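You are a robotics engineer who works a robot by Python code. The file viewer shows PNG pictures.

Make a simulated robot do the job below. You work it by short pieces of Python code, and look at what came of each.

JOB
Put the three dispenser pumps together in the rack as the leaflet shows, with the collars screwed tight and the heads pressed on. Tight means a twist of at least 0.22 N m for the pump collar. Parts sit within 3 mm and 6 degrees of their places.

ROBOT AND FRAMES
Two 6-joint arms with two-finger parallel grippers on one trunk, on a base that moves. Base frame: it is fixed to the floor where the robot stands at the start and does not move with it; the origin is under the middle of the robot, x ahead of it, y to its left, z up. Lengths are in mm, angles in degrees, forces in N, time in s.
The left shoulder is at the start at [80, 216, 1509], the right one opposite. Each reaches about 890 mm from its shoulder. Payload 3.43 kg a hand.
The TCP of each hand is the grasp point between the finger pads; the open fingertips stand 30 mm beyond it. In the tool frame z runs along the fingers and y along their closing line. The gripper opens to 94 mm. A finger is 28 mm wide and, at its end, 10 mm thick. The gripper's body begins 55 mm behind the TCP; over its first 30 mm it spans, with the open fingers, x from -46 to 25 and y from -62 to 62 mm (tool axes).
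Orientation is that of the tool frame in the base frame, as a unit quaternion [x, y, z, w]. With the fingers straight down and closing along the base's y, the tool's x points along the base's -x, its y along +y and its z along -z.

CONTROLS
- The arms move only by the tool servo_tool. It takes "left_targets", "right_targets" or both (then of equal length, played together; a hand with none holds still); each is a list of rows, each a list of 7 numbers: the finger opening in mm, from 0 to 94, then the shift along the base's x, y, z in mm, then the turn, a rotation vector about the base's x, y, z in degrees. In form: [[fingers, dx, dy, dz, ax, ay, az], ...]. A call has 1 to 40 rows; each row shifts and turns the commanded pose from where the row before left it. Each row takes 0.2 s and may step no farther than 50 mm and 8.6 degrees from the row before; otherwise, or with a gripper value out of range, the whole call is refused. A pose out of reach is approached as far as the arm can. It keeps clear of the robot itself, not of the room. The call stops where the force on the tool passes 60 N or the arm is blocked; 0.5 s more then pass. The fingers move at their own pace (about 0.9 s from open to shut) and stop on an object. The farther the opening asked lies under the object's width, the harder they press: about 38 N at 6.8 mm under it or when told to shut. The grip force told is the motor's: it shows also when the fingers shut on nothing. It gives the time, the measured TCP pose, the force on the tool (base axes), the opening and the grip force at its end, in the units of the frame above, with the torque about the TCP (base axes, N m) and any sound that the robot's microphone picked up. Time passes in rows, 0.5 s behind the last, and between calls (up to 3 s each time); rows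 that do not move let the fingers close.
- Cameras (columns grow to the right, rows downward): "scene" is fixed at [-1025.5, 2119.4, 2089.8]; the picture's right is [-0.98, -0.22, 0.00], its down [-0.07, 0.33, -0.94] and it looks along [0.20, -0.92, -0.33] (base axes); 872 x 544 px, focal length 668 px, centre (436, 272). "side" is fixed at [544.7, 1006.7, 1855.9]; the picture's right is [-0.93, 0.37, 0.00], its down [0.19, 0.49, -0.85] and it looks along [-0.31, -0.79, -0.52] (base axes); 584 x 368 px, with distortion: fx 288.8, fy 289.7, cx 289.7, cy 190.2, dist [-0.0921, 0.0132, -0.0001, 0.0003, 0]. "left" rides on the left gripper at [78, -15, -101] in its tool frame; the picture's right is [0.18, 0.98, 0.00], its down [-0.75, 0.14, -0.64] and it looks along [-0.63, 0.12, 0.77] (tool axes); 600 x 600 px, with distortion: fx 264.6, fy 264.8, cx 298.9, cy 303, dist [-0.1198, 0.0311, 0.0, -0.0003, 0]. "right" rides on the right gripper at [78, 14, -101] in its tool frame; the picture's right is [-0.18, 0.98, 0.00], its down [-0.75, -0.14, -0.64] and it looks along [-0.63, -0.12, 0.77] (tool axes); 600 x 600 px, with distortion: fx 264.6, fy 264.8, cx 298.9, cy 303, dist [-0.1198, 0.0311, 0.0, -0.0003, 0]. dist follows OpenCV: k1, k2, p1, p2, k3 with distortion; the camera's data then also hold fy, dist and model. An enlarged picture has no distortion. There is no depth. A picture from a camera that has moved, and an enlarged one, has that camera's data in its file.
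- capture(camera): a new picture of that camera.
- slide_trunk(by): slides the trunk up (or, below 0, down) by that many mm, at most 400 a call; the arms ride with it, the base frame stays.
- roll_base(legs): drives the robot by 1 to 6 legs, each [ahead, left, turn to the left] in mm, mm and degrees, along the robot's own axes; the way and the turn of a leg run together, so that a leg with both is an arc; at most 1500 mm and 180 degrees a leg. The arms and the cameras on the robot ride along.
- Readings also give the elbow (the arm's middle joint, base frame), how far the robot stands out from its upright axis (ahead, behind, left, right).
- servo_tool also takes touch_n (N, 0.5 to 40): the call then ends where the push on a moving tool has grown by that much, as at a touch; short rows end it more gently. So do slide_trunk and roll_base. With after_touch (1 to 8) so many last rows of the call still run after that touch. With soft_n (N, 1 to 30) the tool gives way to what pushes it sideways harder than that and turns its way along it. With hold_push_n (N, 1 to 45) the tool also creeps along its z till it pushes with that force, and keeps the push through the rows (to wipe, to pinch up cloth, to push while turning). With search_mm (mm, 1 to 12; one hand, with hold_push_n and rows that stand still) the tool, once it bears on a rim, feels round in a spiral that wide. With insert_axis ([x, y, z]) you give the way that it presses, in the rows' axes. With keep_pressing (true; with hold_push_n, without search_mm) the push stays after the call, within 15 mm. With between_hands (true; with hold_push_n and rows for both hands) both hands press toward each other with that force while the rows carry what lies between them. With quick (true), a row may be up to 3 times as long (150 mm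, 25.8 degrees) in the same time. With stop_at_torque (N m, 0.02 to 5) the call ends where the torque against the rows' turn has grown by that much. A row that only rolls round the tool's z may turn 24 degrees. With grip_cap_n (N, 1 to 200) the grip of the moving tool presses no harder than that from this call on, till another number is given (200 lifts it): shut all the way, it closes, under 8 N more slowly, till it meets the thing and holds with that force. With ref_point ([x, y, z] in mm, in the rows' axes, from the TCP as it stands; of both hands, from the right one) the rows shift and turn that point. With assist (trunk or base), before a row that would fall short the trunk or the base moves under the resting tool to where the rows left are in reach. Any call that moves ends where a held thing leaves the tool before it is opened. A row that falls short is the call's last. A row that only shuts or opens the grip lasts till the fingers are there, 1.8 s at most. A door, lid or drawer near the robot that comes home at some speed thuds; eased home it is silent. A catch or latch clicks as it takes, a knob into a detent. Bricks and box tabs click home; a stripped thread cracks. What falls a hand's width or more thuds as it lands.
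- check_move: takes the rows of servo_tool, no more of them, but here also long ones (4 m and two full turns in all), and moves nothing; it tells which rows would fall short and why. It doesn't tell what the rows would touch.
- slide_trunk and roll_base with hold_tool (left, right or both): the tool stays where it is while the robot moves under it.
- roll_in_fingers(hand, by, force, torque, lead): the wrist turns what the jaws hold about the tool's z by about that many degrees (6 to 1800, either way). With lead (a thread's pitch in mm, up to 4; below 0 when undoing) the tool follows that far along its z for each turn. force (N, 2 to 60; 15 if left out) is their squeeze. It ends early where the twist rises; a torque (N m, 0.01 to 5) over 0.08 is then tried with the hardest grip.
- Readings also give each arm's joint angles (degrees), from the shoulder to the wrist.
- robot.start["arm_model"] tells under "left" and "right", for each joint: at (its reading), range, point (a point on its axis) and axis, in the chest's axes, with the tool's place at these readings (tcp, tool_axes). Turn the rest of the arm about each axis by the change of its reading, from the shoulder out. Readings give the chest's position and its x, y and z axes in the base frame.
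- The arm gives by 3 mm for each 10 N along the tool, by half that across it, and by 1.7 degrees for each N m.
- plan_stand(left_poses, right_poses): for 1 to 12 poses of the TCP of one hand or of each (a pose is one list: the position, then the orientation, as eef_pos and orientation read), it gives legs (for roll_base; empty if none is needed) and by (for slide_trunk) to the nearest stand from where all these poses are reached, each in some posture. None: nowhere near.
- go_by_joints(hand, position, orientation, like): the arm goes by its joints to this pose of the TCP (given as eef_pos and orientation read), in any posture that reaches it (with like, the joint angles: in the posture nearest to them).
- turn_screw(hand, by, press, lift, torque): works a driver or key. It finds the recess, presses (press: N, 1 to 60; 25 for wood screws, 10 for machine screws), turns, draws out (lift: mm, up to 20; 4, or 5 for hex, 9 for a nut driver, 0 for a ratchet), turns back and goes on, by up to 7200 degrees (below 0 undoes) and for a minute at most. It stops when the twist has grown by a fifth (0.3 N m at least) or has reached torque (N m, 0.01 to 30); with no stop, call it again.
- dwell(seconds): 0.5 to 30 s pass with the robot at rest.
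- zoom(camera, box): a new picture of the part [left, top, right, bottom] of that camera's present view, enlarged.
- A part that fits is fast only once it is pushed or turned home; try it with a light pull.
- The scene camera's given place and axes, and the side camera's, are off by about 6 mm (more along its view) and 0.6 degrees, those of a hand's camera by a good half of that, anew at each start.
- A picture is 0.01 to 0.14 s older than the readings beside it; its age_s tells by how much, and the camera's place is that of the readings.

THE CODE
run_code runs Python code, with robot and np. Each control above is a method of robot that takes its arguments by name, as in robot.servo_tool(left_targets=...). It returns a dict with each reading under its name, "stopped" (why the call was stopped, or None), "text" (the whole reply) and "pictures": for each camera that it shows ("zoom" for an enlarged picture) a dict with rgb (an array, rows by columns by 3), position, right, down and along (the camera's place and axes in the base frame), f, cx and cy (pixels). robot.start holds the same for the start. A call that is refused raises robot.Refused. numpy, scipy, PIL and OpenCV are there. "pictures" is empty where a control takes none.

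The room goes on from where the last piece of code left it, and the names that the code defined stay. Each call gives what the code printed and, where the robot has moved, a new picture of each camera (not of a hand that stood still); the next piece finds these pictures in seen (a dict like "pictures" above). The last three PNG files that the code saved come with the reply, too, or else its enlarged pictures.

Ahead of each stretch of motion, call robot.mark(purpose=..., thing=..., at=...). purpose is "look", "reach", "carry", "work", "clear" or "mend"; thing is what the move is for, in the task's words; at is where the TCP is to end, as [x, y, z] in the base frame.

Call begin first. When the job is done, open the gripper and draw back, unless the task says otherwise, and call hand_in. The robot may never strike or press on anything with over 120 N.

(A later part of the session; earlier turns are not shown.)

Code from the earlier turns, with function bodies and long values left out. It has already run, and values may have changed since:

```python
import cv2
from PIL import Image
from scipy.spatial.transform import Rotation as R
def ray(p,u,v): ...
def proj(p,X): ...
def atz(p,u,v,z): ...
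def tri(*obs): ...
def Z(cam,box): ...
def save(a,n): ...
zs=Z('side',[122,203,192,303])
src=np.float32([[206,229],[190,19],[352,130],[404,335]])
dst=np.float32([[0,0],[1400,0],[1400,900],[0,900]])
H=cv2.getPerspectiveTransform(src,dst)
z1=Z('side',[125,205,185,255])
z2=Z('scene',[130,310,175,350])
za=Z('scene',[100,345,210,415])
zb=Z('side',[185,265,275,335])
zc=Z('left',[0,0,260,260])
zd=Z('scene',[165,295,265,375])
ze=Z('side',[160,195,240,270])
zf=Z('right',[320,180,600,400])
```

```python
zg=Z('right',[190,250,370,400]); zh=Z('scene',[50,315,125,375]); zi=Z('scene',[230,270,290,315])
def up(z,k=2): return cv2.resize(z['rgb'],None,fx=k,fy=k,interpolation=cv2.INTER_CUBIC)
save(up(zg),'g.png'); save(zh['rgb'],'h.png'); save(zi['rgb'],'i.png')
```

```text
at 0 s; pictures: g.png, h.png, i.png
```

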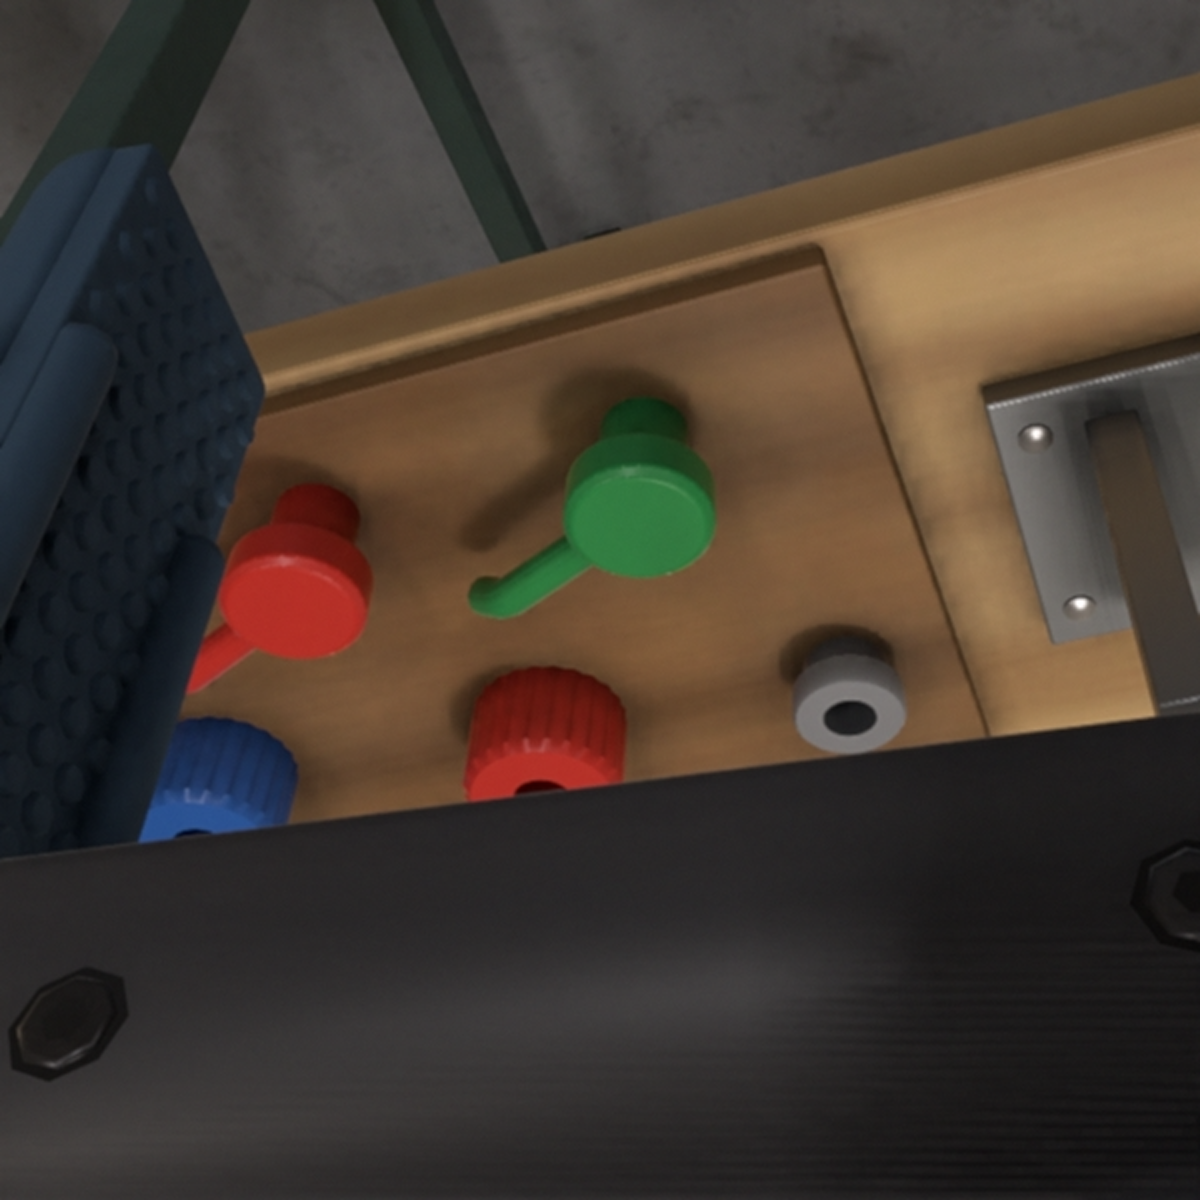

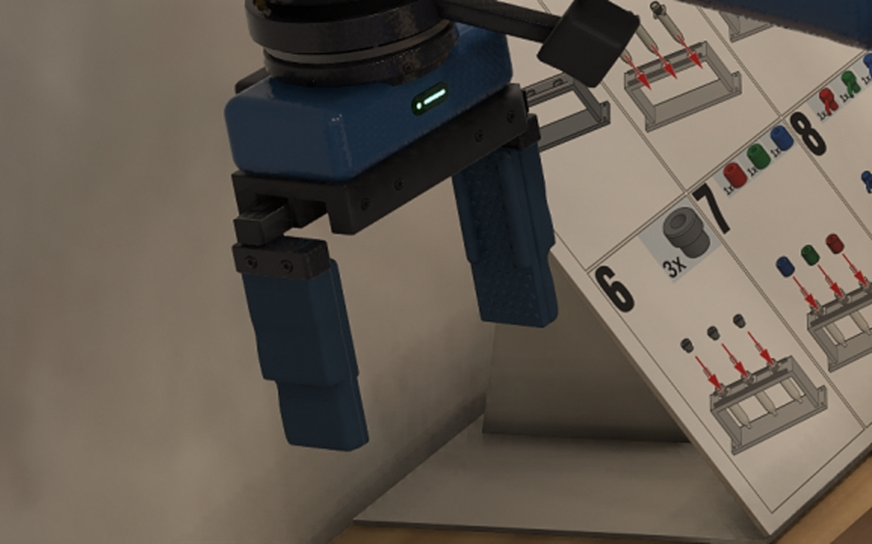

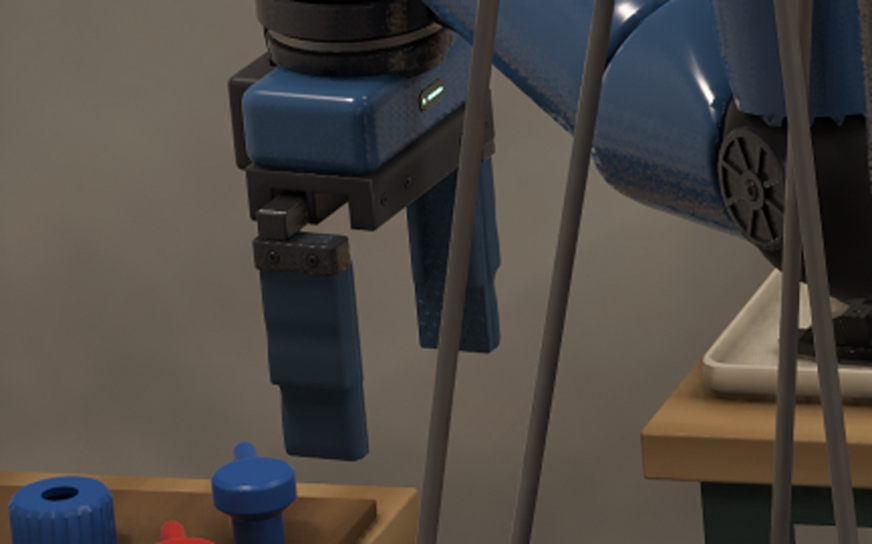

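```python
from scipy.optimize import least_squares
OBS=[]  # (cam, pic, u, v, name, sigma_px)
KNOWN={}
def ob(cam,p,k,d,s=1.0):
    q={a:b for a,b in p.items() if a!='rgb'}
    for n,(u,v) in d.items(): OBS.append((cam,q,u/k,v/k,n,s))
ob('scene',za,1,dict(LTfl=(552,485),LTbl=(8,449),LTfr=(799,219),ball1=(686,246),ball2=(610,325),ball3=(528,409),b3tip=(67,363),b1tip=(495,225),leaf=(193,229),RBfl=(736,184),RBbl=(588,179),
   sp1t=(544,156),sp2t=(462,234),sp3t=(377,315),b2tip=(207,336),b3f1=(256,325),b3f2=(219,360),b1f1=(373,148),b1f2=(331,178)),1.5)
ob('side',zb,2,dict(LTfl=(994,442),LTbl=(342,721),LTfr=(779,19),ball1=(746,103),ball2=(806,228),ball3=(871,366),b3tip=(316,576),b1tip=(527,174),leaf=(151,322),sp2t=(644,216),sp3t=(703,360)),1.0)
ob('left',zc,2,dict(LTbl=(1122,929),LTbr=(283,850),b3tip=(950,921),b1tip=(138,250),b2tip=(792,733),leaf=(477,966),sp3t=(762,78)),1.0)
ob('scene',zd,2,dict(LTfr=(692,1064),RBfl=(580,1003),RBbl=(322,993),RBfr=(986,560),h3=(748,374),h2=(634,486),h1=(513,607),RTbl=(364,501),RTfl=(1151,535),RTfr=(1417,224),p3t=(685,57),p2t=(587,145),
   cB=(1061,215),cR=(936,317),cG=(770,279),bu3=(803,216),hB=(1279,190),hR=(1197,281),hG=(1111,379),RKfr=(899,319),RKfl=(538,685),RKbl=(343,679),sfl=(552,987),sbl=(369,978),sfr=(940,566),sp1t=(243,952)),1.0)
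ob('side',ze,2,dict(RBfl=(952,697),RBbr=(639,383),h3=(716,298),h2=(761,389),RTbl=(371,441),RTfl=(838,296),RTfr=(716,78),RTbr=(290,195),p3t=(330,124),p2t=(354,194),p1t=(380,269),cB=(578,138),cR=(598,219),cG=(472,229),bu3=(419,186),bu1=(626,302),bu2=(480,305),
   hB=(686,89),hR=(721,153),hG=(759,221),RKfr=(747,237),RKbr=(639,264)),1.0)
ob('right',zf,2,dict(RBfl=(1022,397),RBfr=(72,627),RBbr=(108,765),h1=(972,738),leaf=(976,845),sfl=(979,437),sfr=(99,645)),1.0)
ob('right',zg,2,dict(RTfl=(825,264),RBfr=(986,406),RBbr=(1054,643),sfr=(1035,435),hG=(640,524),hR=(294,608),bu1=(850,717)),1.0)
ob('scene',zh,1,dict(Lo=(320.5,448),Li=(512,323.5)),2); ob('scene',zi,1,dict(Ro=(321.5,458),Ri=(455,349.5)),2)
ob('side',zb,2,dict(Lo=(429,609)),1.5); ob('side',ze,2,dict(Ro=(1035,78)),1.5)
def pose(rd,h): return np.array(rd[h+'_eef_pos'],float),R.from_quat(rd[h+'_orientation'])
pl,Rl=pose(robot.start,'left'); pr,Rr=pose(robot.start,'right')
KNOWN['Lo']=(pl+Rl.apply([0,55,30]),1.5);KNOWN['Li']=(pl+Rl.apply([0,-47,30]),1.0)
KNOWN['Ro']=(pr+Rr.apply([0,55,30]),1.5);KNOWN['Ri']=(pr+Rr.apply([0,-47,30]),1.0)
CAMS=['scene','side','left','right']
COR={c:np.zeros(6) for c in CAMS}
def corr(p,cam,c=None):
    c=COR[cam] if c is None else c
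    M=np.stack([p['right'],p['down'],p['along']],1).astype(float)
    U,_,Vt=np.linalg.svd(M); M=U@Vt
    M2=M@R.from_rotvec(np.radians(c[:3])).as_matrix()
    q=dict(p); q['right'],q['down'],q['along']=M2.T; q['position']=np.array(p['position'])+M@c[3:]
    return q
PLANES=[['LTfl','LTbl','LTfr','LTbr','RTbl','RTfl','RTfr','RTbr'],['h1','h2','h3','RKfr','RKfl','RKbl','RKbr'],['RBfl','RBbl','RBfr','RBbr'],['ball1','ball2','ball3'],['p1t','p2t','p3t'],['cB','cR','cG'],['hB','hR','hG'],['bu1','bu2','bu3'],['sp1t','sp2t','sp3t']]
PT={}
def bundle(verbose=True):
    cnt={}
    for o in OBS: cnt.setdefault(o[4],[]).append(o)
    inpl={n for pl_ in PLANES for n in pl_}
    names=[n for n in cnt if n in KNOWN or n in inpl or len({tuple(np.round(o[1]['position'])) for o in cnt[n]})>1]
    x0=[COR[c] for c in CAMS]
    for n in names:
        if n in PT: X=PT[n]
        elif n in KNOWN: X=KNOWN[n][0]
        elif len({tuple(np.round(o[1]['position'])) for o in cnt[n]})>1: X=tri(*[(corr(o[1],o[0]),o[2],o[3]) for o in cnt[n]])[0]
        else: o=cnt[n][0]; X=atz(corr(o[1],o[0]),o[2],o[3],850)
        x0.append(X)
    x0=np.concatenate(x0); idx={n:i for i,n in enumerate(names)}
    obs=[o for o in OBS if o[4] in idx]
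    groups={}
    for o in obs: groups.setdefault(id(o[1]),[]).append(o)
    obs=[o for g in groups.values() for o in g]
    def res(x):
        C={c:x[6*i:6*i+6] for i,c in enumerate(CAMS)}; P=x[24:].reshape(-1,3); r=[]
        for g in groups.values():
            q=corr(g[0][1],g[0][0],C[g[0][0]])
            uv=proj(q,P[[idx[o[4]] for o in g]])
            r.append(((uv-np.array([[o[2],o[3]] for o in g]))/np.array([[o[5]] for o in g])).ravel())
        for c in CAMS:
            s=np.array([.6,.6,.6,6,6,12]) if c in('scene','side') else np.array([.35,.35,.35,3,3,4])
            r.append(C[c]/s)
        for n,(X,s) in KNOWN.items():
            if n in idx: r.append((P[idx[n]]-X)/s)
        for pl_ in PLANES:
            z=np.array([P[idx[n],2] for n in pl_ if n in idx])
            if len(z)>1: r.append((z-z.mean())/0.2)
        return np.concatenate(r)
    s=least_squares(res,x0,loss='soft_l1',f_scale=1.5)
    for i,c in enumerate(CAMS): COR[c]=s.x[6*i:6*i+6]
    for n in names: PT[n]=s.x[24:].reshape(-1,3)[idx[n]]
    r=res(s.x)[:2*len(obs)].reshape(-1,2)
    if verbose:
        print(COR)
        for n in names: print(n,PT[n].round(1),end=' | ')
        print(); print('rms',np.sqrt((r**2).mean()),[(o[0],o[4],e.round(1)) for o,e in zip(obs,r) if np.abs(e).max()>2])
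bundle()
```

```text
{'scene': array([-0.37,  0.4 , -0.03, -0.83,  3.13,  0.09]), 'side': array([-0.32, -0.13, -0.18, -5.49, -1.38,  2.62]), 'left': array([-0.02, -0.  , -0.29, -1.65, -0.6 , -0.9 ]), 'right': array([ 0.06, -0.02,  0.2 ,  0.94, -0.32, -0.73])}
LTfl [350.1 266.4 805.4] | LTbl [618.1 291.5 805.4] | LTfr [375.1   7.7 805.4] | ball1 [404.2  62.3 815.9] | ball2 [396.7 141.7 815.9] | ball3 [389.6 221.4 815.9] | b3tip [619.1 242.4 824.6] | b1tip [506.3  68.7 818.9] | leaf [672.1  79.3 803.8] | RBfl [425.4 -16.5 806.4] | RBbl [503.5  -6.3 806.3] | sp1t [474.1  67.2 861. ] | sp2t [466.  147.9 861. ] | sp3t [458.6 227.3 861. ] | b2tip [576.8 199.6 819.6] | LTbr [643.6  32.9 805.4] | RBfr [ 462.5 -322.7  806.3] | h3 [ 493.6 -249.5  901.2] | h2 [ 483.5 -165.4  901.3] | h1 [472.8 -79.7 901.2] | RTbl [ 685.8 -319.1  805.4] | RTfl [ 419.7 -352.2  805.4] | RTfr [ 452.6 -610.3  805.4] | p3t [ 683.2 -530.8  880.6] | p2t [ 673.4 -451.3  880.6] | cB [ 545.9 -532.8  832.6] | cR [ 543.9 -442.9  832.6] | cG [ 615.6 -460.   832.6] | bu3 [ 642.9 -527.9  825.1] | hB [ 475.3 -556.9  838.1] | hR [ 464.9 -477.6  838.1] | hG [ 454.7 -398.   838.1] | RKfr [ 469.  -298.8  901.2] | RKfl [436.7 -33.7 901.2] | RKbl [494.8 -25.  901.2] | sfl [438.4 -23.3 806.8] | sfr [ 473.1 -312.9  806.5] | RBbr [ 540.8 -313.5  806.3] | RTbr [ 720.2 -576.5  805.4] | p1t [ 663.3 -372.   880.6] | bu1 [ 537.9 -365.1  825.1] | bu2 [ 617.6 -393.8  825.1] | RKbr [ 528.2 -295.9  901.2] | Lo [ 573.7  417.8 1032.3] | Li [ 573.3  314.2 1032.9] | Ro [ 300.6 -293.4  969. ] | Ri [ 299.4 -395.7  969.4] | 
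rms 0.43664131526716465 [('side', 'leaf', array([0.1, 2.2])), ('side', 'RBfl', array([ 0. , -2.6]))]
at 0 s; pictures: none, as the robot has not moved
```

```python
zb3=Z('left',[145,85,245,205]); zb2=Z('left',[70,45,180,165]); zb1=Z('left',[0,45,110,185])
save(up(zb3),'b3.png'); save(up(zb2),'b2.png'); save(up(zb1),'b1.png')
```

```text
at 0 s; pictures: b3.png, b2.png, b1.png
```

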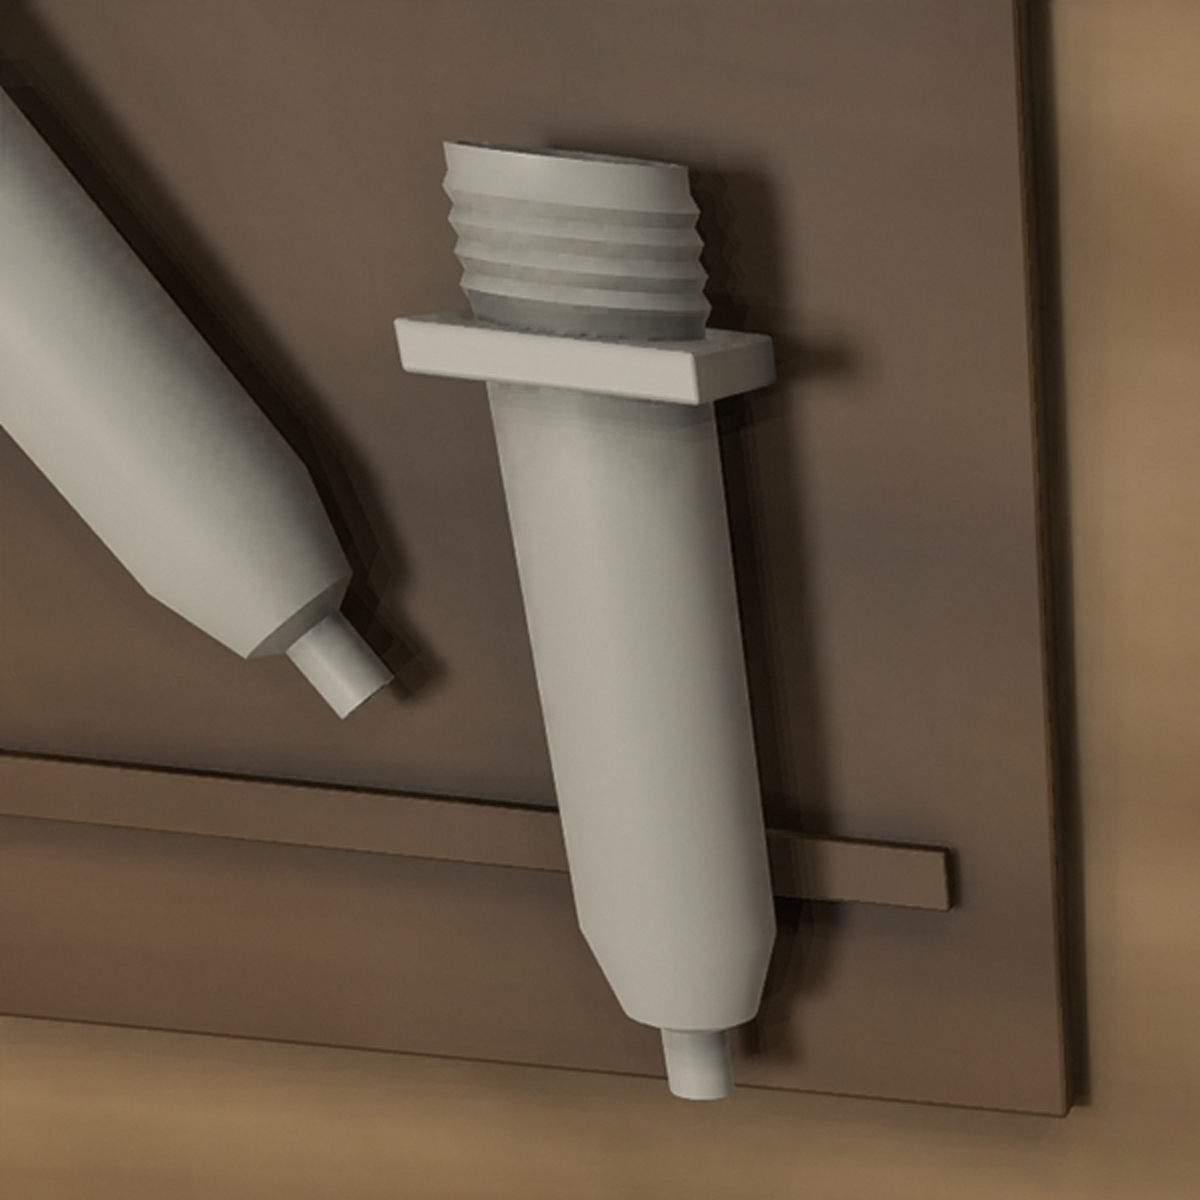

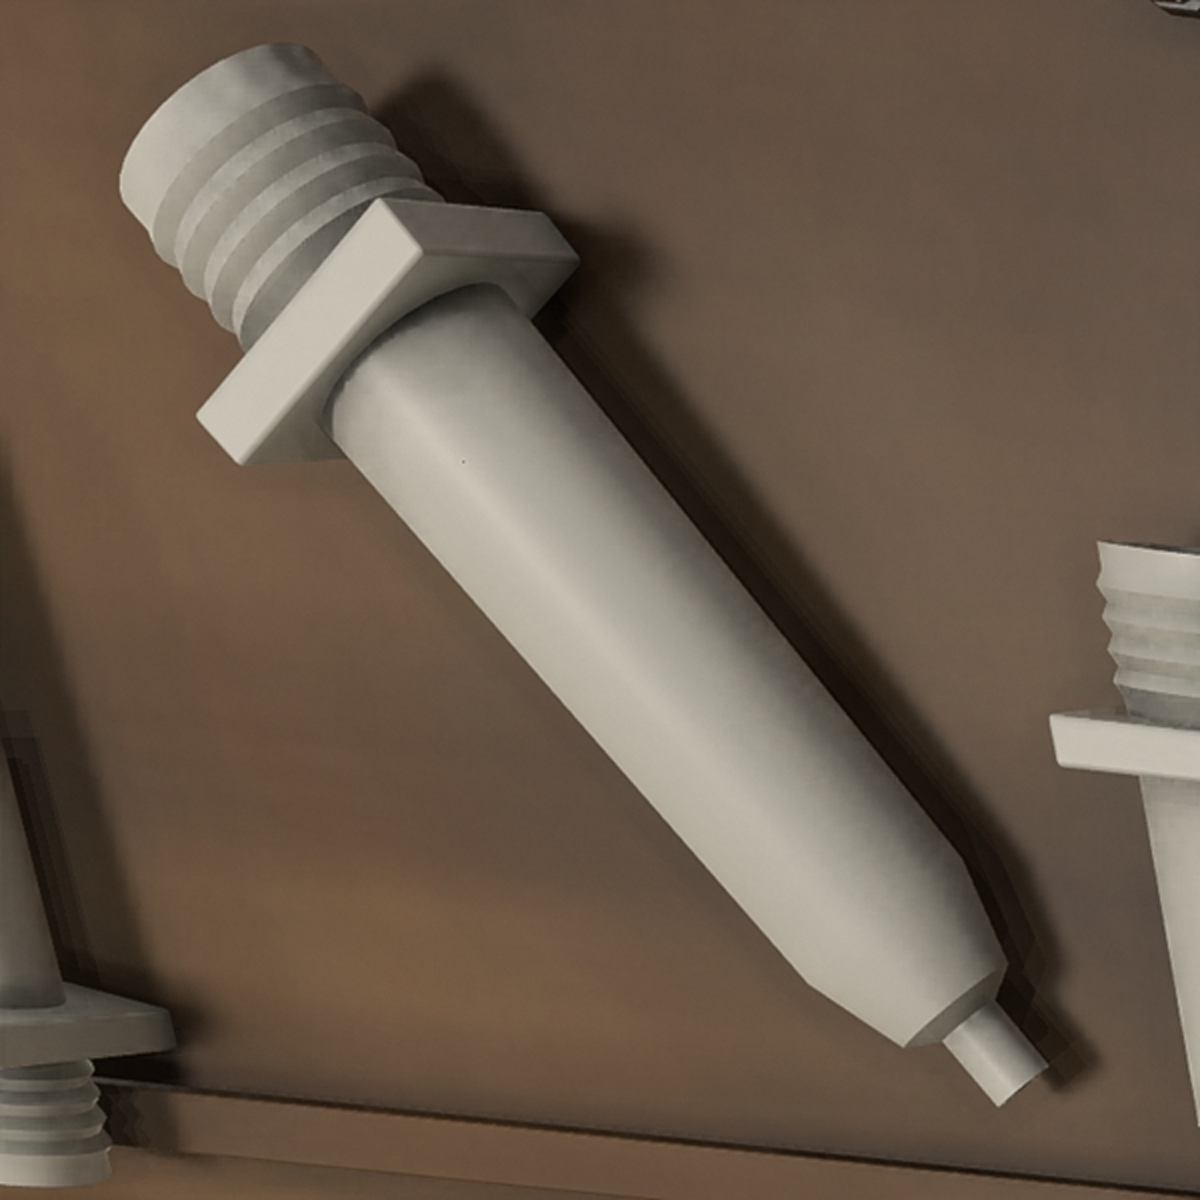

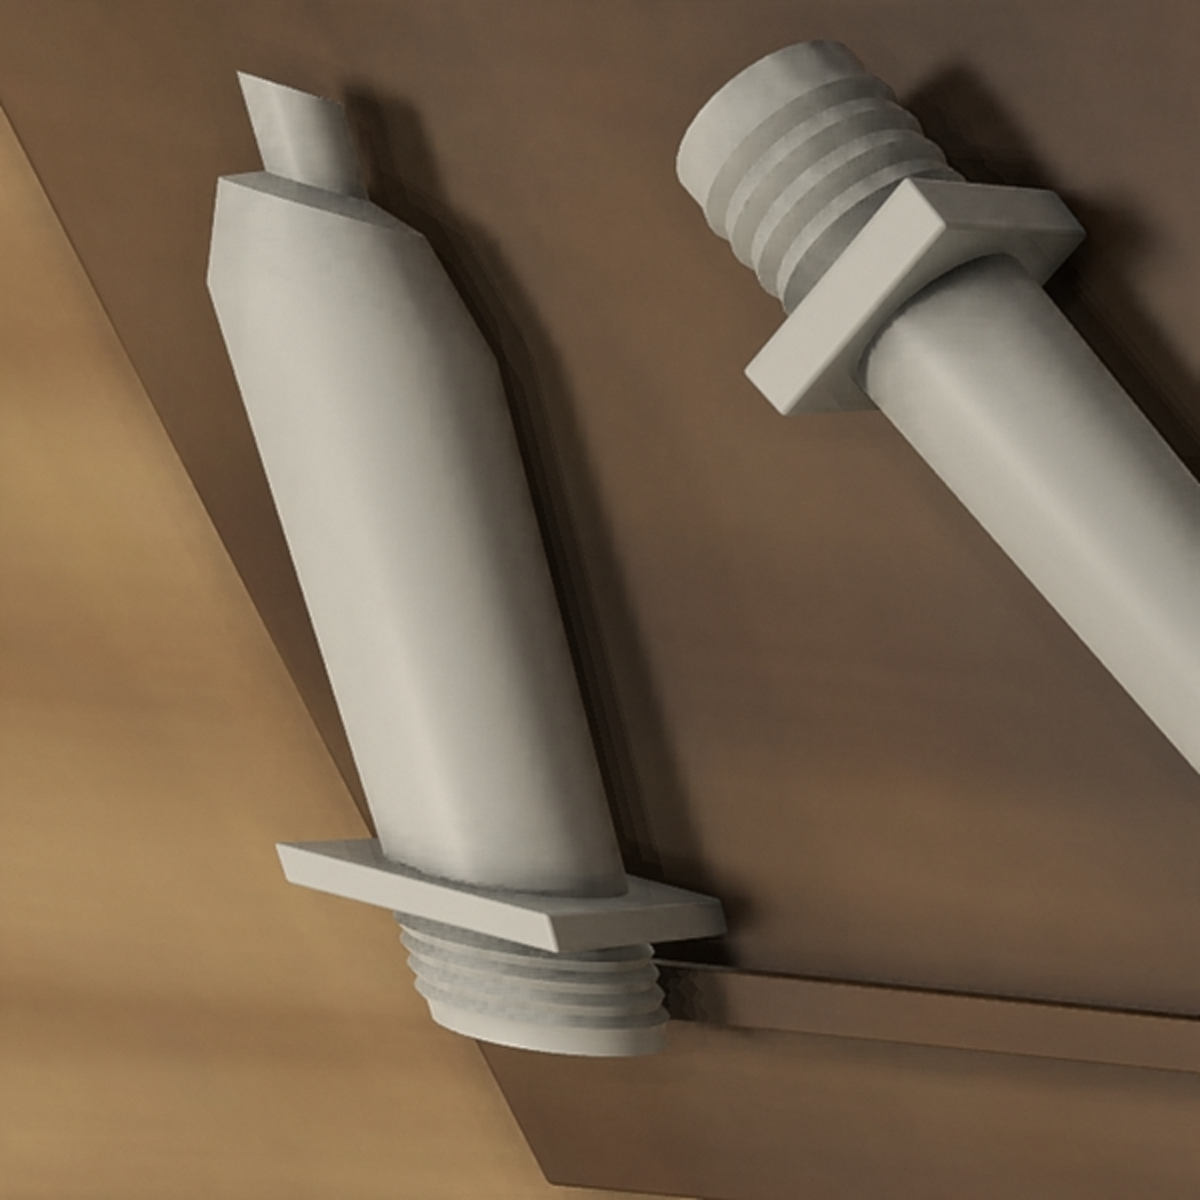

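```python
zj=Z('scene',[104,362,170,404]); zk=Z('side',[200,280,250,325]); zl=Z('scene',[172,310,226,346])
save(up(zj),'j.png'); save(up(zk),'k.png'); save(up(zl),'l.png')
```

```text
at 0 s; pictures: j.png, k.png, l.png
```

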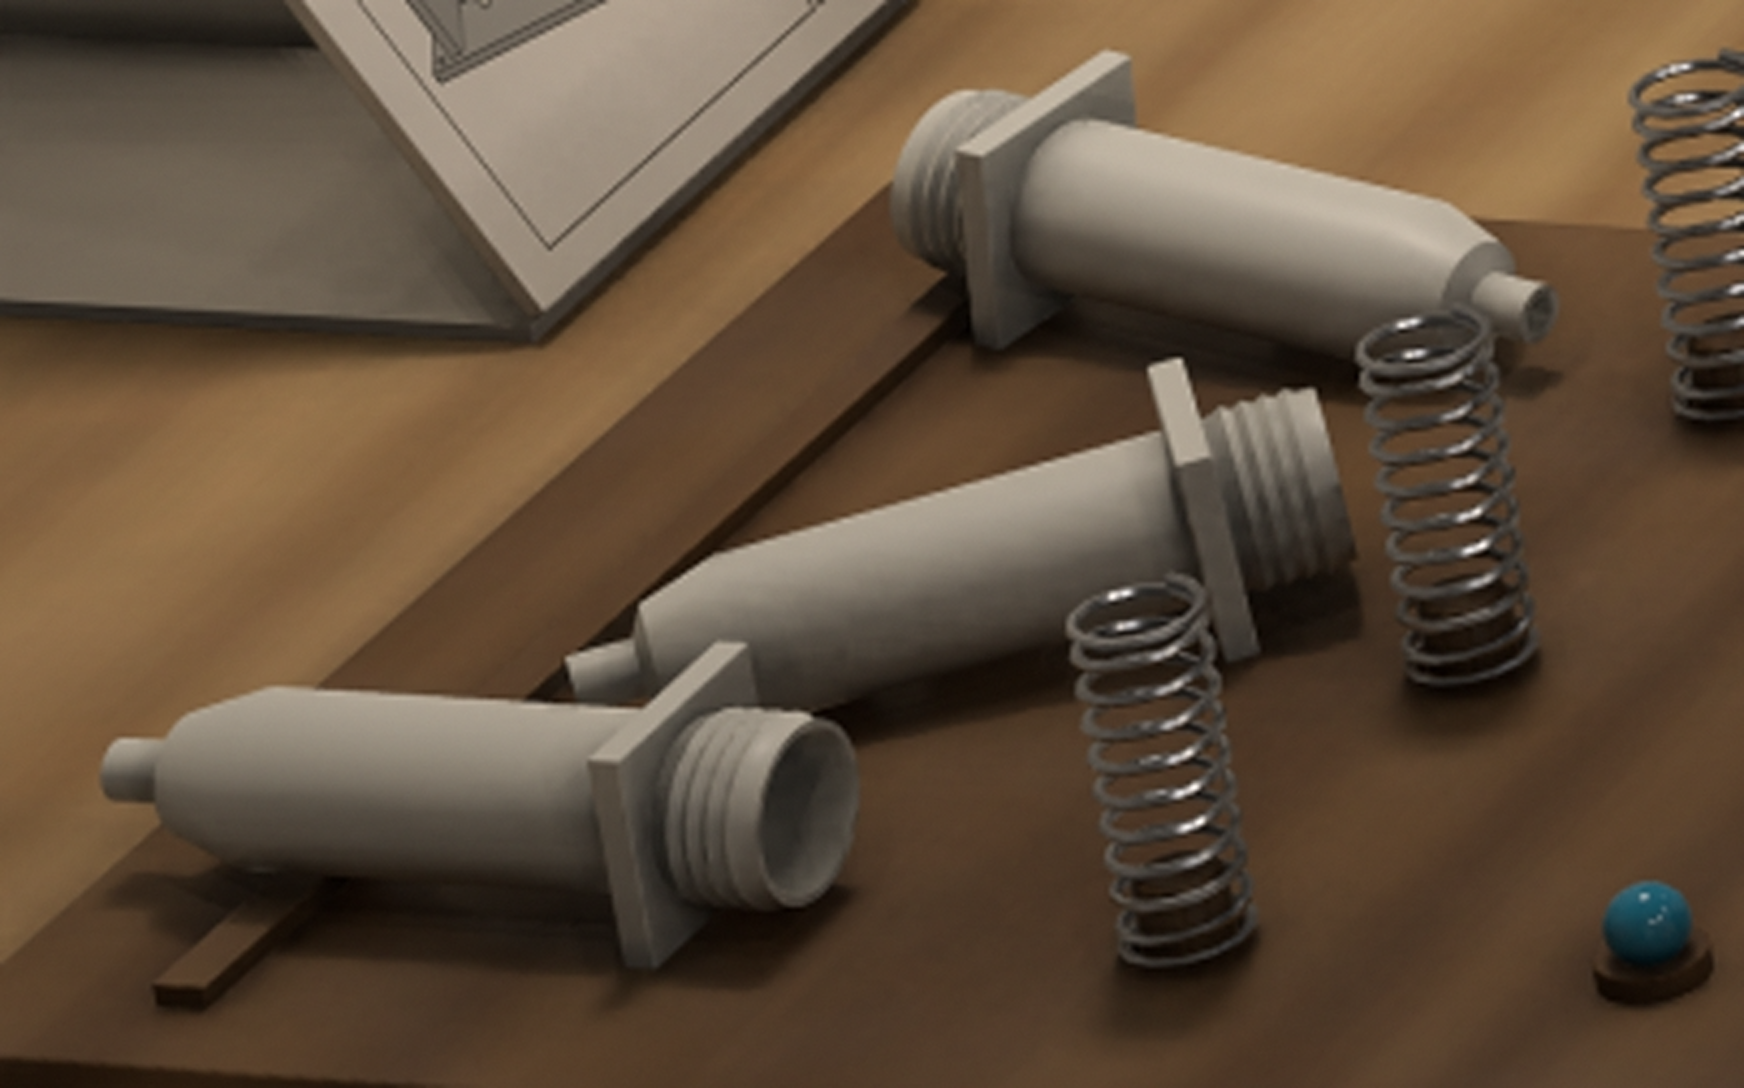

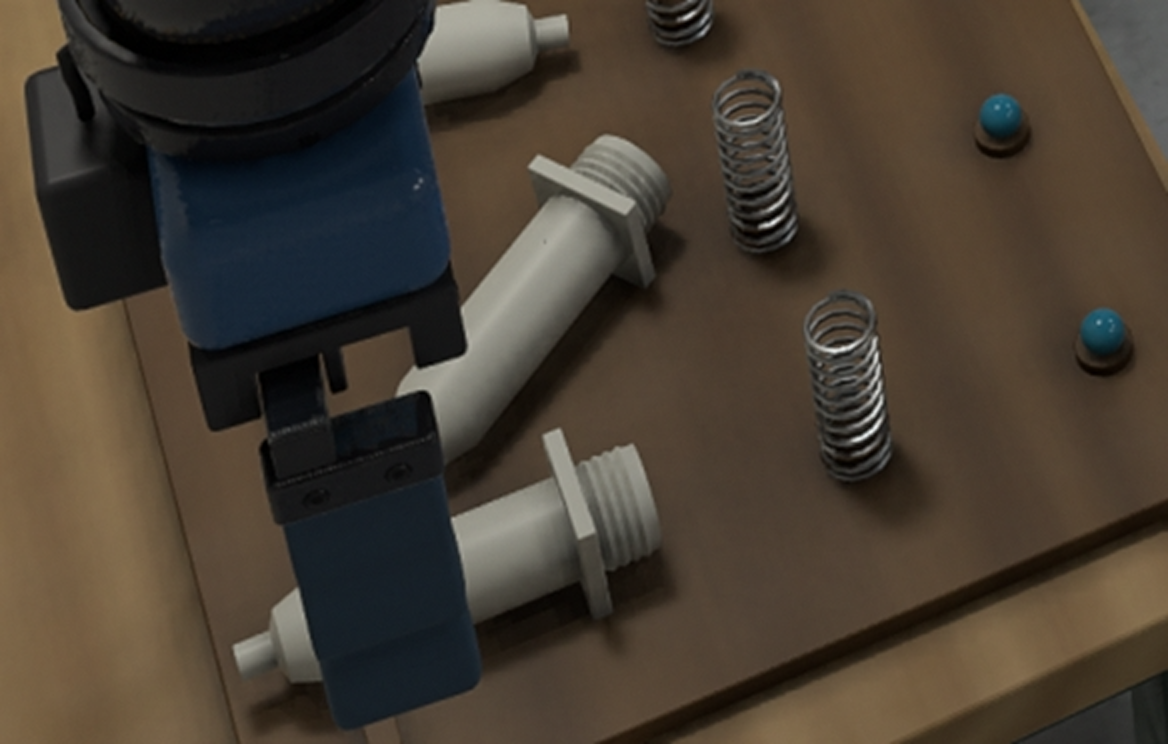

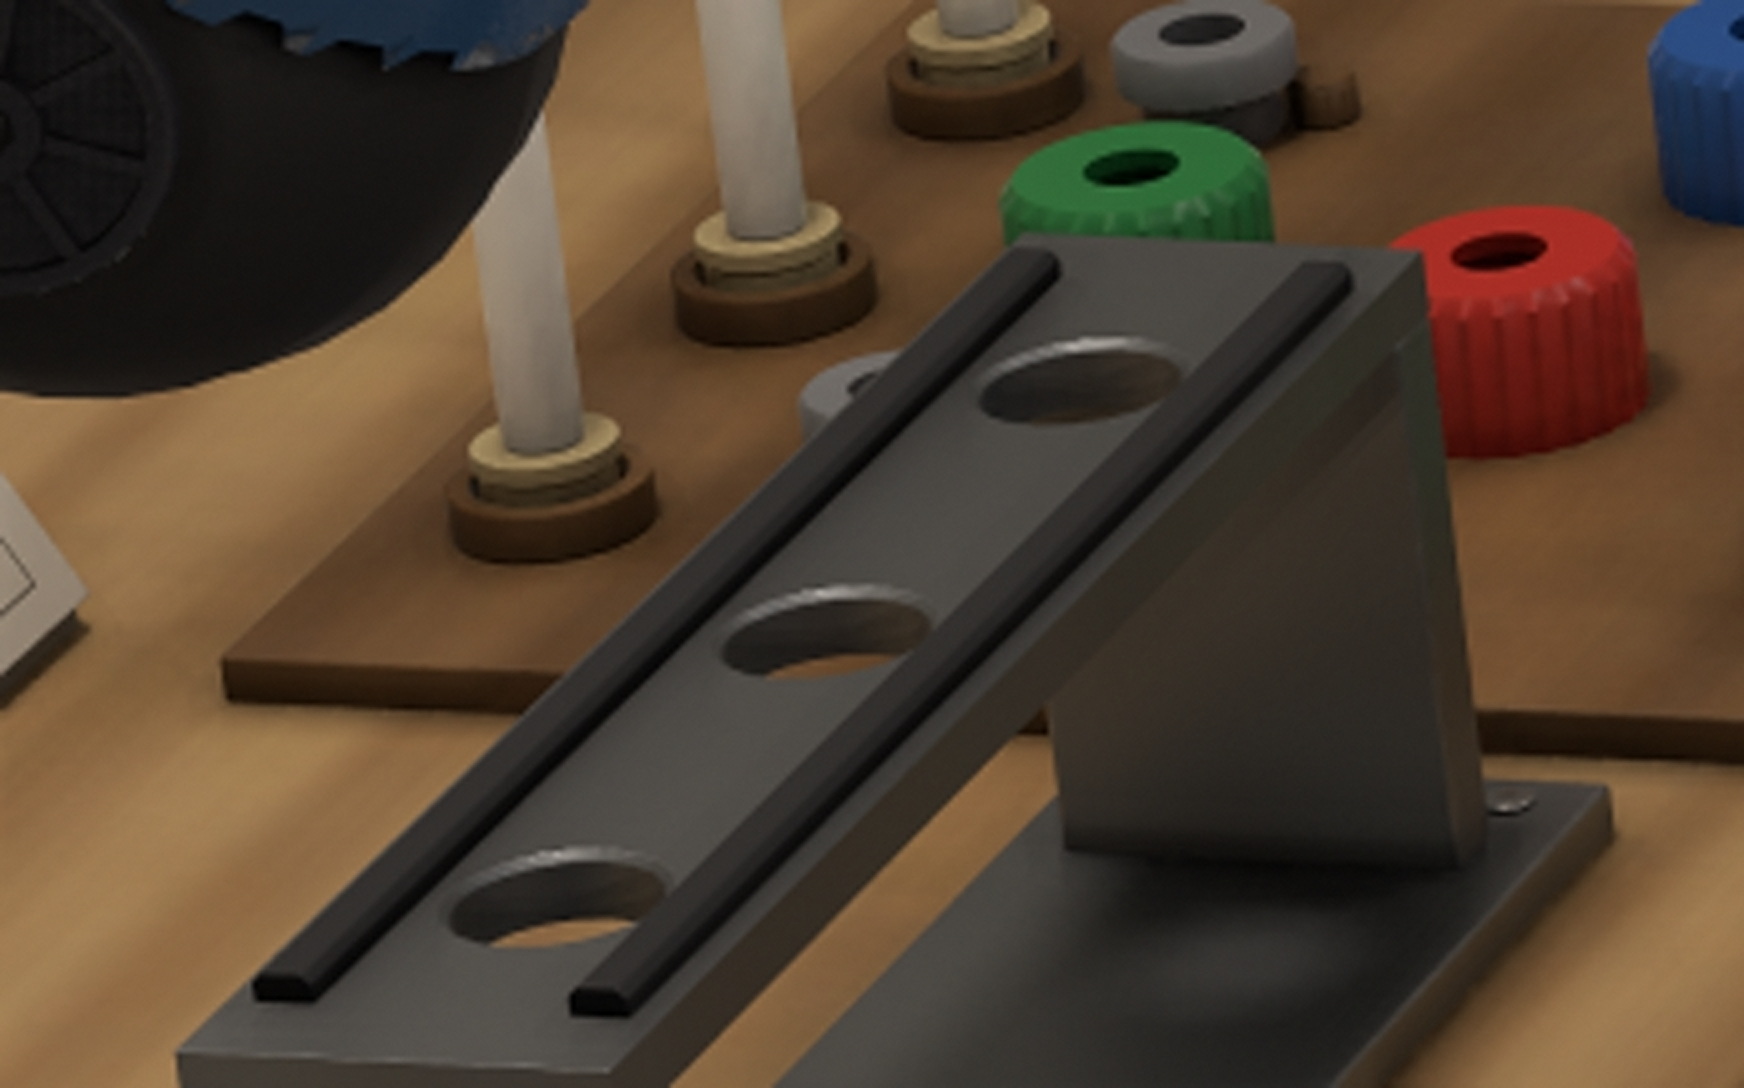

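```python
# corner key: (side sign along w=u x a ... , up sign, T/B)
BO={3:[('left',zb3,{('m',1,'T'):(394,319),('m',1,'B'):(403,371),('p',1,'T'):(694,353),('p',1,'B'):(698,403),('p',-1,'T'):(772,336),('p',-1,'B'):(776,384),'tip':(701,1088)}),
       ('scene',zj,{('m',1,'B'):(716,643),('m',1,'T'):(746,645),('p',1,'B'):(590,761),('p',1,'T'):(619,763),('p',-1,'B'):(625,966),('p',-1,'T'):(655,967),'neck':(811,812),'tip':(117,770)}),
       ('side',zk,{('m',1,'B'):(542,435),('m',1,'T'):(561,429),('p',1,'B'):(578,541),('p',1,'T'):(597,535),('p',-1,'B'):(592,619),('p',-1,'T'):(611,613),'tip':(238,660)})],
    2:[('left',zb2,{('m',1,'T'):(196,415),('m',1,'B'):(241,465),('p',1,'T'):(381,198),('p',1,'B'):(423,250),('p',-1,'T'):(543,212),('p',-1,'B'):(580,260),'tip':(1024,1086)}),
       ('scene',zj,{('m',1,'B'):(1149,367),('m',1,'T'):(1181,358),('p',1,'B'):(1175,463),('p',1,'T'):(1209,459),('p',-1,'B'):(1227,661),('p',-1,'T'):(1260,653),'neck':(1336,475)}),
       ('side',zk,{('m',1,'B'):(529,166),('m',1,'T'):(539,154),('p',1,'B'):(626,216),('p',1,'T'):(636,203),('p',-1,'B'):(645,288),('p',-1,'T'):(655,276)})],
    1:[('left',zb1,{('m',1,'B'):(275,844),('m',1,'T'):(288,880),('p',1,'B'):(548,914),('p',1,'T'):(558,952),('p',-1,'B'):(719,898),('p',-1,'T'):(726,934),'tip':(290,86)}),
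       ('scene',zj,{('m',1,'T'):(1112,51),('m',1,'B'):(1131,58),('p',1,'T'):(957,149),('p',1,'B'):(976,156),('p',-1,'T'):(978,342),('p',-1,'B'):(998,350),'tip':(1539,311)}),
       ('side',zk,{'tip':(567,28)})]}
def bframe(q):
    # columns: a (toward the thread), w, u
    return R.from_euler('ZYX',[q[3],-q[4],q[5]],degrees=True).as_matrix()
def bres(x):
    W,Hh,T,L,N=x[:5]; r=[]
    for i,b in enumerate((1,2,3)):
        q=x[5+6*i:11+6*i]; M=bframe(q); sg=1 if b==1 else -1
        for cam,p,d in BO[b]:
            pc=corr(p,cam)
            for k,uv in d.items():
                if k=='tip': l=[-L,0,0]
                elif k=='neck': l=[N,0,0]
                else: l=[T if k[2]=='T' else 0, sg*W*(1 if k[0]=='p' else -1), Hh*k[1]]
                X=q[:3]+M@l
                dist=np.linalg.norm(X-pc['position'])
                r+=list((proj(pc,X)[0]-np.array(uv)/2)*dist/pc['f'])
    return np.array(r)
x0=np.r_[18,18,4,80,22, 590,75,823,5,0,0, 520,140,823,225,0,0, 535,235,823,185,0,0].astype(float)
s=least_squares(bres,x0); print(s.x[:5]); BQ={b:s.x[5+6*i:11+6*i] for i,b in enumerate((1,2,3))}; print(BQ); print(np.sqrt((s.fun**2).mean()),np.abs(s.fun).max())
pl_=corr(zl,'scene')
zt=PT['h1'][2]
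A=[atz(pl_,u/2,v/2,zt) for u,v in [(253,999),(316,1000),(570,1013),(632,1015),(178,1054),(609,1071),(1421,255),(1022,233),(448,910),(668,885),(558,898),(826,634),(1080,381)]]
for a in A: print(a)
for n,p,pts in (('neck',zb3,[(443,142),(687,167)]),('thread',zb3,[(455,252),(708,277)]),('barrel',zb3,[(530,640),(745,650)])):
    P=[atz(corr(p,'left'),u/2,v/2,823.5) for u,v in pts]; print(n,np.linalg.norm(P[0]-P[1]))
```

```text
[16.87 16.56  4.58 84.26 20.86]
{1: array([590.12,  61.59, 823.65,  -4.45,   3.74,   0.44]), 2: array([513.67, 143.79, 824.12, 220.89,   3.9 ,   0.13]), 3: array([534.8 , 234.13, 824.04, 185.29,   0.06,   0.25])}
0.30915207568344566 1.167596067325398
[494.95 -42.39 901.24]
[486.6  -43.92 901.24]
[451.5  -47.63 901.24]
[443.14 -48.86 901.24]
[495.3  -25.35 901.24]
[436.93 -33.01 901.24]
[ 468.07 -298.89  901.24]
[ 528.42 -293.61  901.24]
[484.72 -72.52 901.24]
[460.11 -85.87 901.24]
[472.35 -79.05 901.24]
[ 482.32 -162.96  901.24]
[ 492.82 -248.01  901.24]
neck 27.932844322364936
thread 29.69808060882864
barrel 27.855808953399535
at 0 s; pictures: none, as the robot has not moved
```

```python
AM=robot.start['arm_model']
JI=[0,1,3,4,5,6]
def fk(h,q,full=False):
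    m=AM[h]; Rm=np.eye(3); t=np.zeros(3); ax=[];pt=[]
    for k,j in enumerate(JI):
        a=np.array(m['axis'][j]); a=a/np.linalg.norm(a); p=np.array(m['point'][j])
        ax.append(Rm@a); pt.append(Rm@p+t)
        th=np.radians(q[k]-m['at'][j]); K=np.array([[0,-a[2],a[1]],[a[2],0,-a[0]],[-a[1],a[0],0]])
        Q=np.eye(3)+np.sin(th)*K+(1-np.cos(th))*K@K
        t=Rm@(p-Q@p)+t; Rm=Rm@Q
    P=Rm@np.array(m['tcp'])+t; O=Rm@np.array(m['tool_axes']).T
    return (P,O,np.array(ax),np.array(pt)) if full else (P,O)
def rng(h): return np.array([AM[h]['range'][j] for j in JI])
def ik(h,P,O,q0,ch):
    # ch=(x,y,z,heading)
    Rc=R.from_euler('z',ch[3],degrees=True).as_matrix()
    P=Rc.T@(np.array(P)-np.array(ch[:3])); O=Rc.T@O
    q=np.array(q0,float)
    for it in range(60):
        p,o,ax,pt=fk(h,q,True)
        e=np.r_[P-p,200*R.from_matrix(O@o.T).as_rotvec()]
        if np.linalg.norm(e)<0.05: break
        J=np.vstack([np.cross(ax,p-pt).T,200*ax.T])
        dq=np.degrees(np.linalg.solve(J.T@J+20*np.eye(6),J.T@e))
        dq*=min(1,25/np.abs(dq).max()); q+=dq
    return q,np.linalg.norm(e)
def margin(h,q):
    r=rng(h); return np.minimum(q-r[:,0],r[:,1]-q).min()
def allik(h,P,O,ch):
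    out=[]
    for q5,q6 in ((0,-60),(0,60),(90,60),(-90,60),(90,-60),(-90,-60),(179,60),(179,-60)):
        q,e=ik(h,P,O,[0,0,90,q5,q6,0],ch); q=(q+180)%360-180
        if e<1 and q[2]>0 and not any(np.abs(q-o).max()<2 for o in out): out.append(q)
    return [(q.round(0),round(margin(h,q))) for q in out]
YAW=7.0
eX=np.array([np.cos(np.radians(YAW)),np.sin(np.radians(YAW)),0]); eY=np.array([-eX[1],eX[0],0]); eZ=np.array([0,0,1.])
def tf(p): d=np.array(p)-PT['h2']; return np.array([d@eX,d@eY,p[2]])
for n in PT: print(n,tf(PT[n]).round(0),end=' | ')
print()
def down(yaw): return (R.from_euler('z',yaw,degrees=True)*R.from_quat([0,1,0,0])).as_matrix()
def grip_in_body(phi,cam):
    # body coords (a,w,u); cam=+1: camera on the thread side, -1: on the tip side
    c,s=np.cos(np.radians(phi)),np.sin(np.radians(phi))
    z=np.array([-c,0,-s]); x=cam*np.array([s,0,-c]); y=np.cross(z,x)
    G=np.stack([x,y,z],1)
    corner=np.array([6.5,0,-13+28*c]); tipc=corner+14*np.array([s,0,-c])
    return tipc-30*z,G
def placeM(k):
    u=R.from_euler('z',90*k,degrees=True).apply(-eX); a=eZ
    return np.stack([a,np.cross(u,a),u],1)
for X,Y,dz in ((-430,60,-100),(-460,60,-180)):
    c=PT['h2']+X*eX+Y*eY; ch=(c[0],c[1],1508.8+dz,YAW); print('STAND',np.round(ch))
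    for phi in (80,):
        for cam in (1,-1):
            g,G=grip_in_body(phi,cam)
            for b in (1,2,3):
                M=bframe(BQ[b]); print(' pick',b,cam,allik('left',BQ[b][:3]+M@g,M@G,ch))
            for hh in ('h1','h2','h3'):
                M=placeM(0); print(' place',hh,cam,allik('left',PT[hh]+M@g,M@G,ch))
```

```text
LTfl [-80. 445. 805.] | LTbl [189. 437. 805.] | LTfr [-86. 185. 805.] | ball1 [-51. 236. 816.] | ball2 [-49. 315. 816.] | ball3 [-46. 395. 816.] | b3tip [184. 388. 825.] | b1tip [ 51. 230. 819.] | leaf [217. 220. 804.] | RBfl [-39. 155. 806.] | RBbl [ 39. 155. 806.] | sp1t [ 19. 232. 861.] | sp2t [ 21. 313. 861.] | sp3t [ 23. 393. 861.] | b2tip [137. 351. 820.] | LTbr [183. 177. 805.] | RBfr [ -40. -154.  806.] | h3 [ -0. -85. 901.] | h2 [  0.   0. 901.] | h1 [ -0.  86. 901.] | RTbl [ 182. -177.  805.] | RTfl [ -86. -178.  805.] | RTfr [ -85. -438.  805.] | p3t [ 154. -387.  881.] | p2t [ 154. -307.  881.] | cB [  17. -372.  833.] | cR [  26. -283.  833.] | cG [  95. -308.  833.] | bu3 [ 114. -379.  825.] | hB [ -56. -388.  838.] | hR [ -56. -308.  838.] | hG [ -57. -227.  838.] | RKfr [ -31. -131.  901.] | RKfl [-30. 136. 901.] | RKbl [ 28. 138. 901.] | sfl [-27. 146. 807.] | sfr [ -28. -145.  807.] | RBbr [  39. -154.  806.] | RTbr [ 185. -437.  805.] | p1t [ 153. -227.  881.] | bu1 [  30. -205.  825.] | bu2 [ 105. -243.  825.] | RKbr [  29. -135.  901.] | Lo [ 161.  568. 1032.] | Li [ 148.  465. 1033.] | Ro [-197. -105.  969.] | Ri [-211. -206.  969.] | 
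STAND [  49. -158. 1409.    7.]
 pick 1 1 [(array([ -8.,  32.,  52.,  -1., -90., 177.]), -5), (array([ -8.,  32.,  52., 179.,  90.,  -3.]), -15)]
 pick 2 1 [(array([  0.,   4.,  93.,  -3., -91.,  33.]), 24), (array([   0.,    4.,   93.,  177.,   91., -147.]), -13)]
 pick 3 1 [(array([ 17.,   8.,  87.,   3., -85., -18.]), 30), (array([  17.,    8.,   87., -177.,   85.,  162.]), -13)]
 place h1 1 [(array([-56., -18.,  98., -85., -55., -85.]), 48), (array([-56., -18.,  98.,  95.,  55.,  95.]), 48)]
 place h2 1 [(array([-65.,  -7.,  88., -83., -64., -86.]), 42), (array([-65.,  -7.,  88.,  97.,  64.,  94.]), 42)]
 place h3 1 [(array([-70.,   6.,  74., -83., -69., -83.]), 37), (array([-70.,   6.,  74.,  97.,  69.,  97.]), 37)]
 pick 1 -1 [(array([ -8.,  32.,  52.,  -1., -90.,  -3.]), 25), (array([ -8.,  32.,  52., 179.,  90., 177.]), -15)]
 pick 2 -1 [(array([   0.,    4.,   93.,   -3.,  -91., -147.]), 24), (array([  0.,   4.,  93., 177.,  91.,  33.]), -13)]
 pick 3 -1 [(array([ 17.,   8.,  87.,   3., -85., 162.]), 10), (array([  17.,    8.,   87., -177.,   85.,  -18.]), -13)]
 place h1 -1 [(array([-56., -18.,  98., -85., -55.,  95.]), 48), (array([-56., -18.,  98.,  95.,  55., -85.]), 48)]
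 place h2 -1 [(array([-65.,  -7.,  88., -83., -64.,  94.]), 42), (array([-65.,  -7.,  88.,  97.,  64., -86.]), 42)]
 place h3 -1 [(array([-70.,   6.,  74., -83., -69.,  97.]), 37), (array([-70.,   6.,  74.,  97.,  69., -83.]), 37)]
STAND [  20. -162. 1329.    7.]
 pick 1 1 [(array([  -8.,   36.,   58.,   -1., -101.,  176.]), -4), (array([ -8.,  36.,  58., 179., 101.,  -4.]), -15)]
 pick 2 1 [(array([   0.,   10.,  100.,   -3., -104.,   33.]), 11), (array([   0.,   10.,  100.,  177.,  104., -147.]), -13)]
 pick 3 1 [(array([ 16.,  14.,  94.,   3., -98., -17.]), 17), (array([  16.,   14.,   94., -177.,   98.,  163.]), -13)]
 place h1 1 [(array([ -50.,  -17.,  112.,  -73.,  -52., -104.]), 35), (array([-50., -17., 112., 107.,  52.,  76.]), 35)]
 place h2 1 [(array([ -60.,   -6.,  102.,  -75.,  -62., -103.]), 45), (array([-60.,  -6., 102., 105.,  62.,  77.]), 45)]
 place h3 1 [(array([ -66.,    6.,   89.,  -77.,  -68., -100.]), 41), (array([-66.,   6.,  89., 103.,  68.,  80.]), 41)]
 pick 1 -1 [(array([  -8.,   36.,   58.,   -1., -101.,   -4.]), 14), (array([ -8.,  36.,  58., 179., 101., 176.]), -15)]
 pick 2 -1 [(array([   0.,   10.,  100.,   -3., -104., -147.]), 11), (array([  0.,  10., 100., 177., 104.,  33.]), -13)]
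 pick 3 -1 [(array([ 16.,  14.,  94.,   3., -98., 163.]), 9), (array([  16.,   14.,   94., -177.,   98.,  -17.]), -13)]
 place h1 -1 [(array([-50., -17., 112., -73., -52.,  76.]), 35), (array([ -50.,  -17.,  112.,  107.,   52., -104.]), 35)]
 place h2 -1 [(array([-60.,  -6., 102., -75., -62.,  77.]), 45), (array([ -60.,   -6.,  102.,  105.,   62., -103.]), 45)]
 place h3 -1 [(array([-66.,   6.,  89., -77., -68.,  80.]), 41), (array([ -66.,    6.,   89.,  103.,   68., -100.]), 41)]
at 0 s; pictures: none, as the robot has not moved
```

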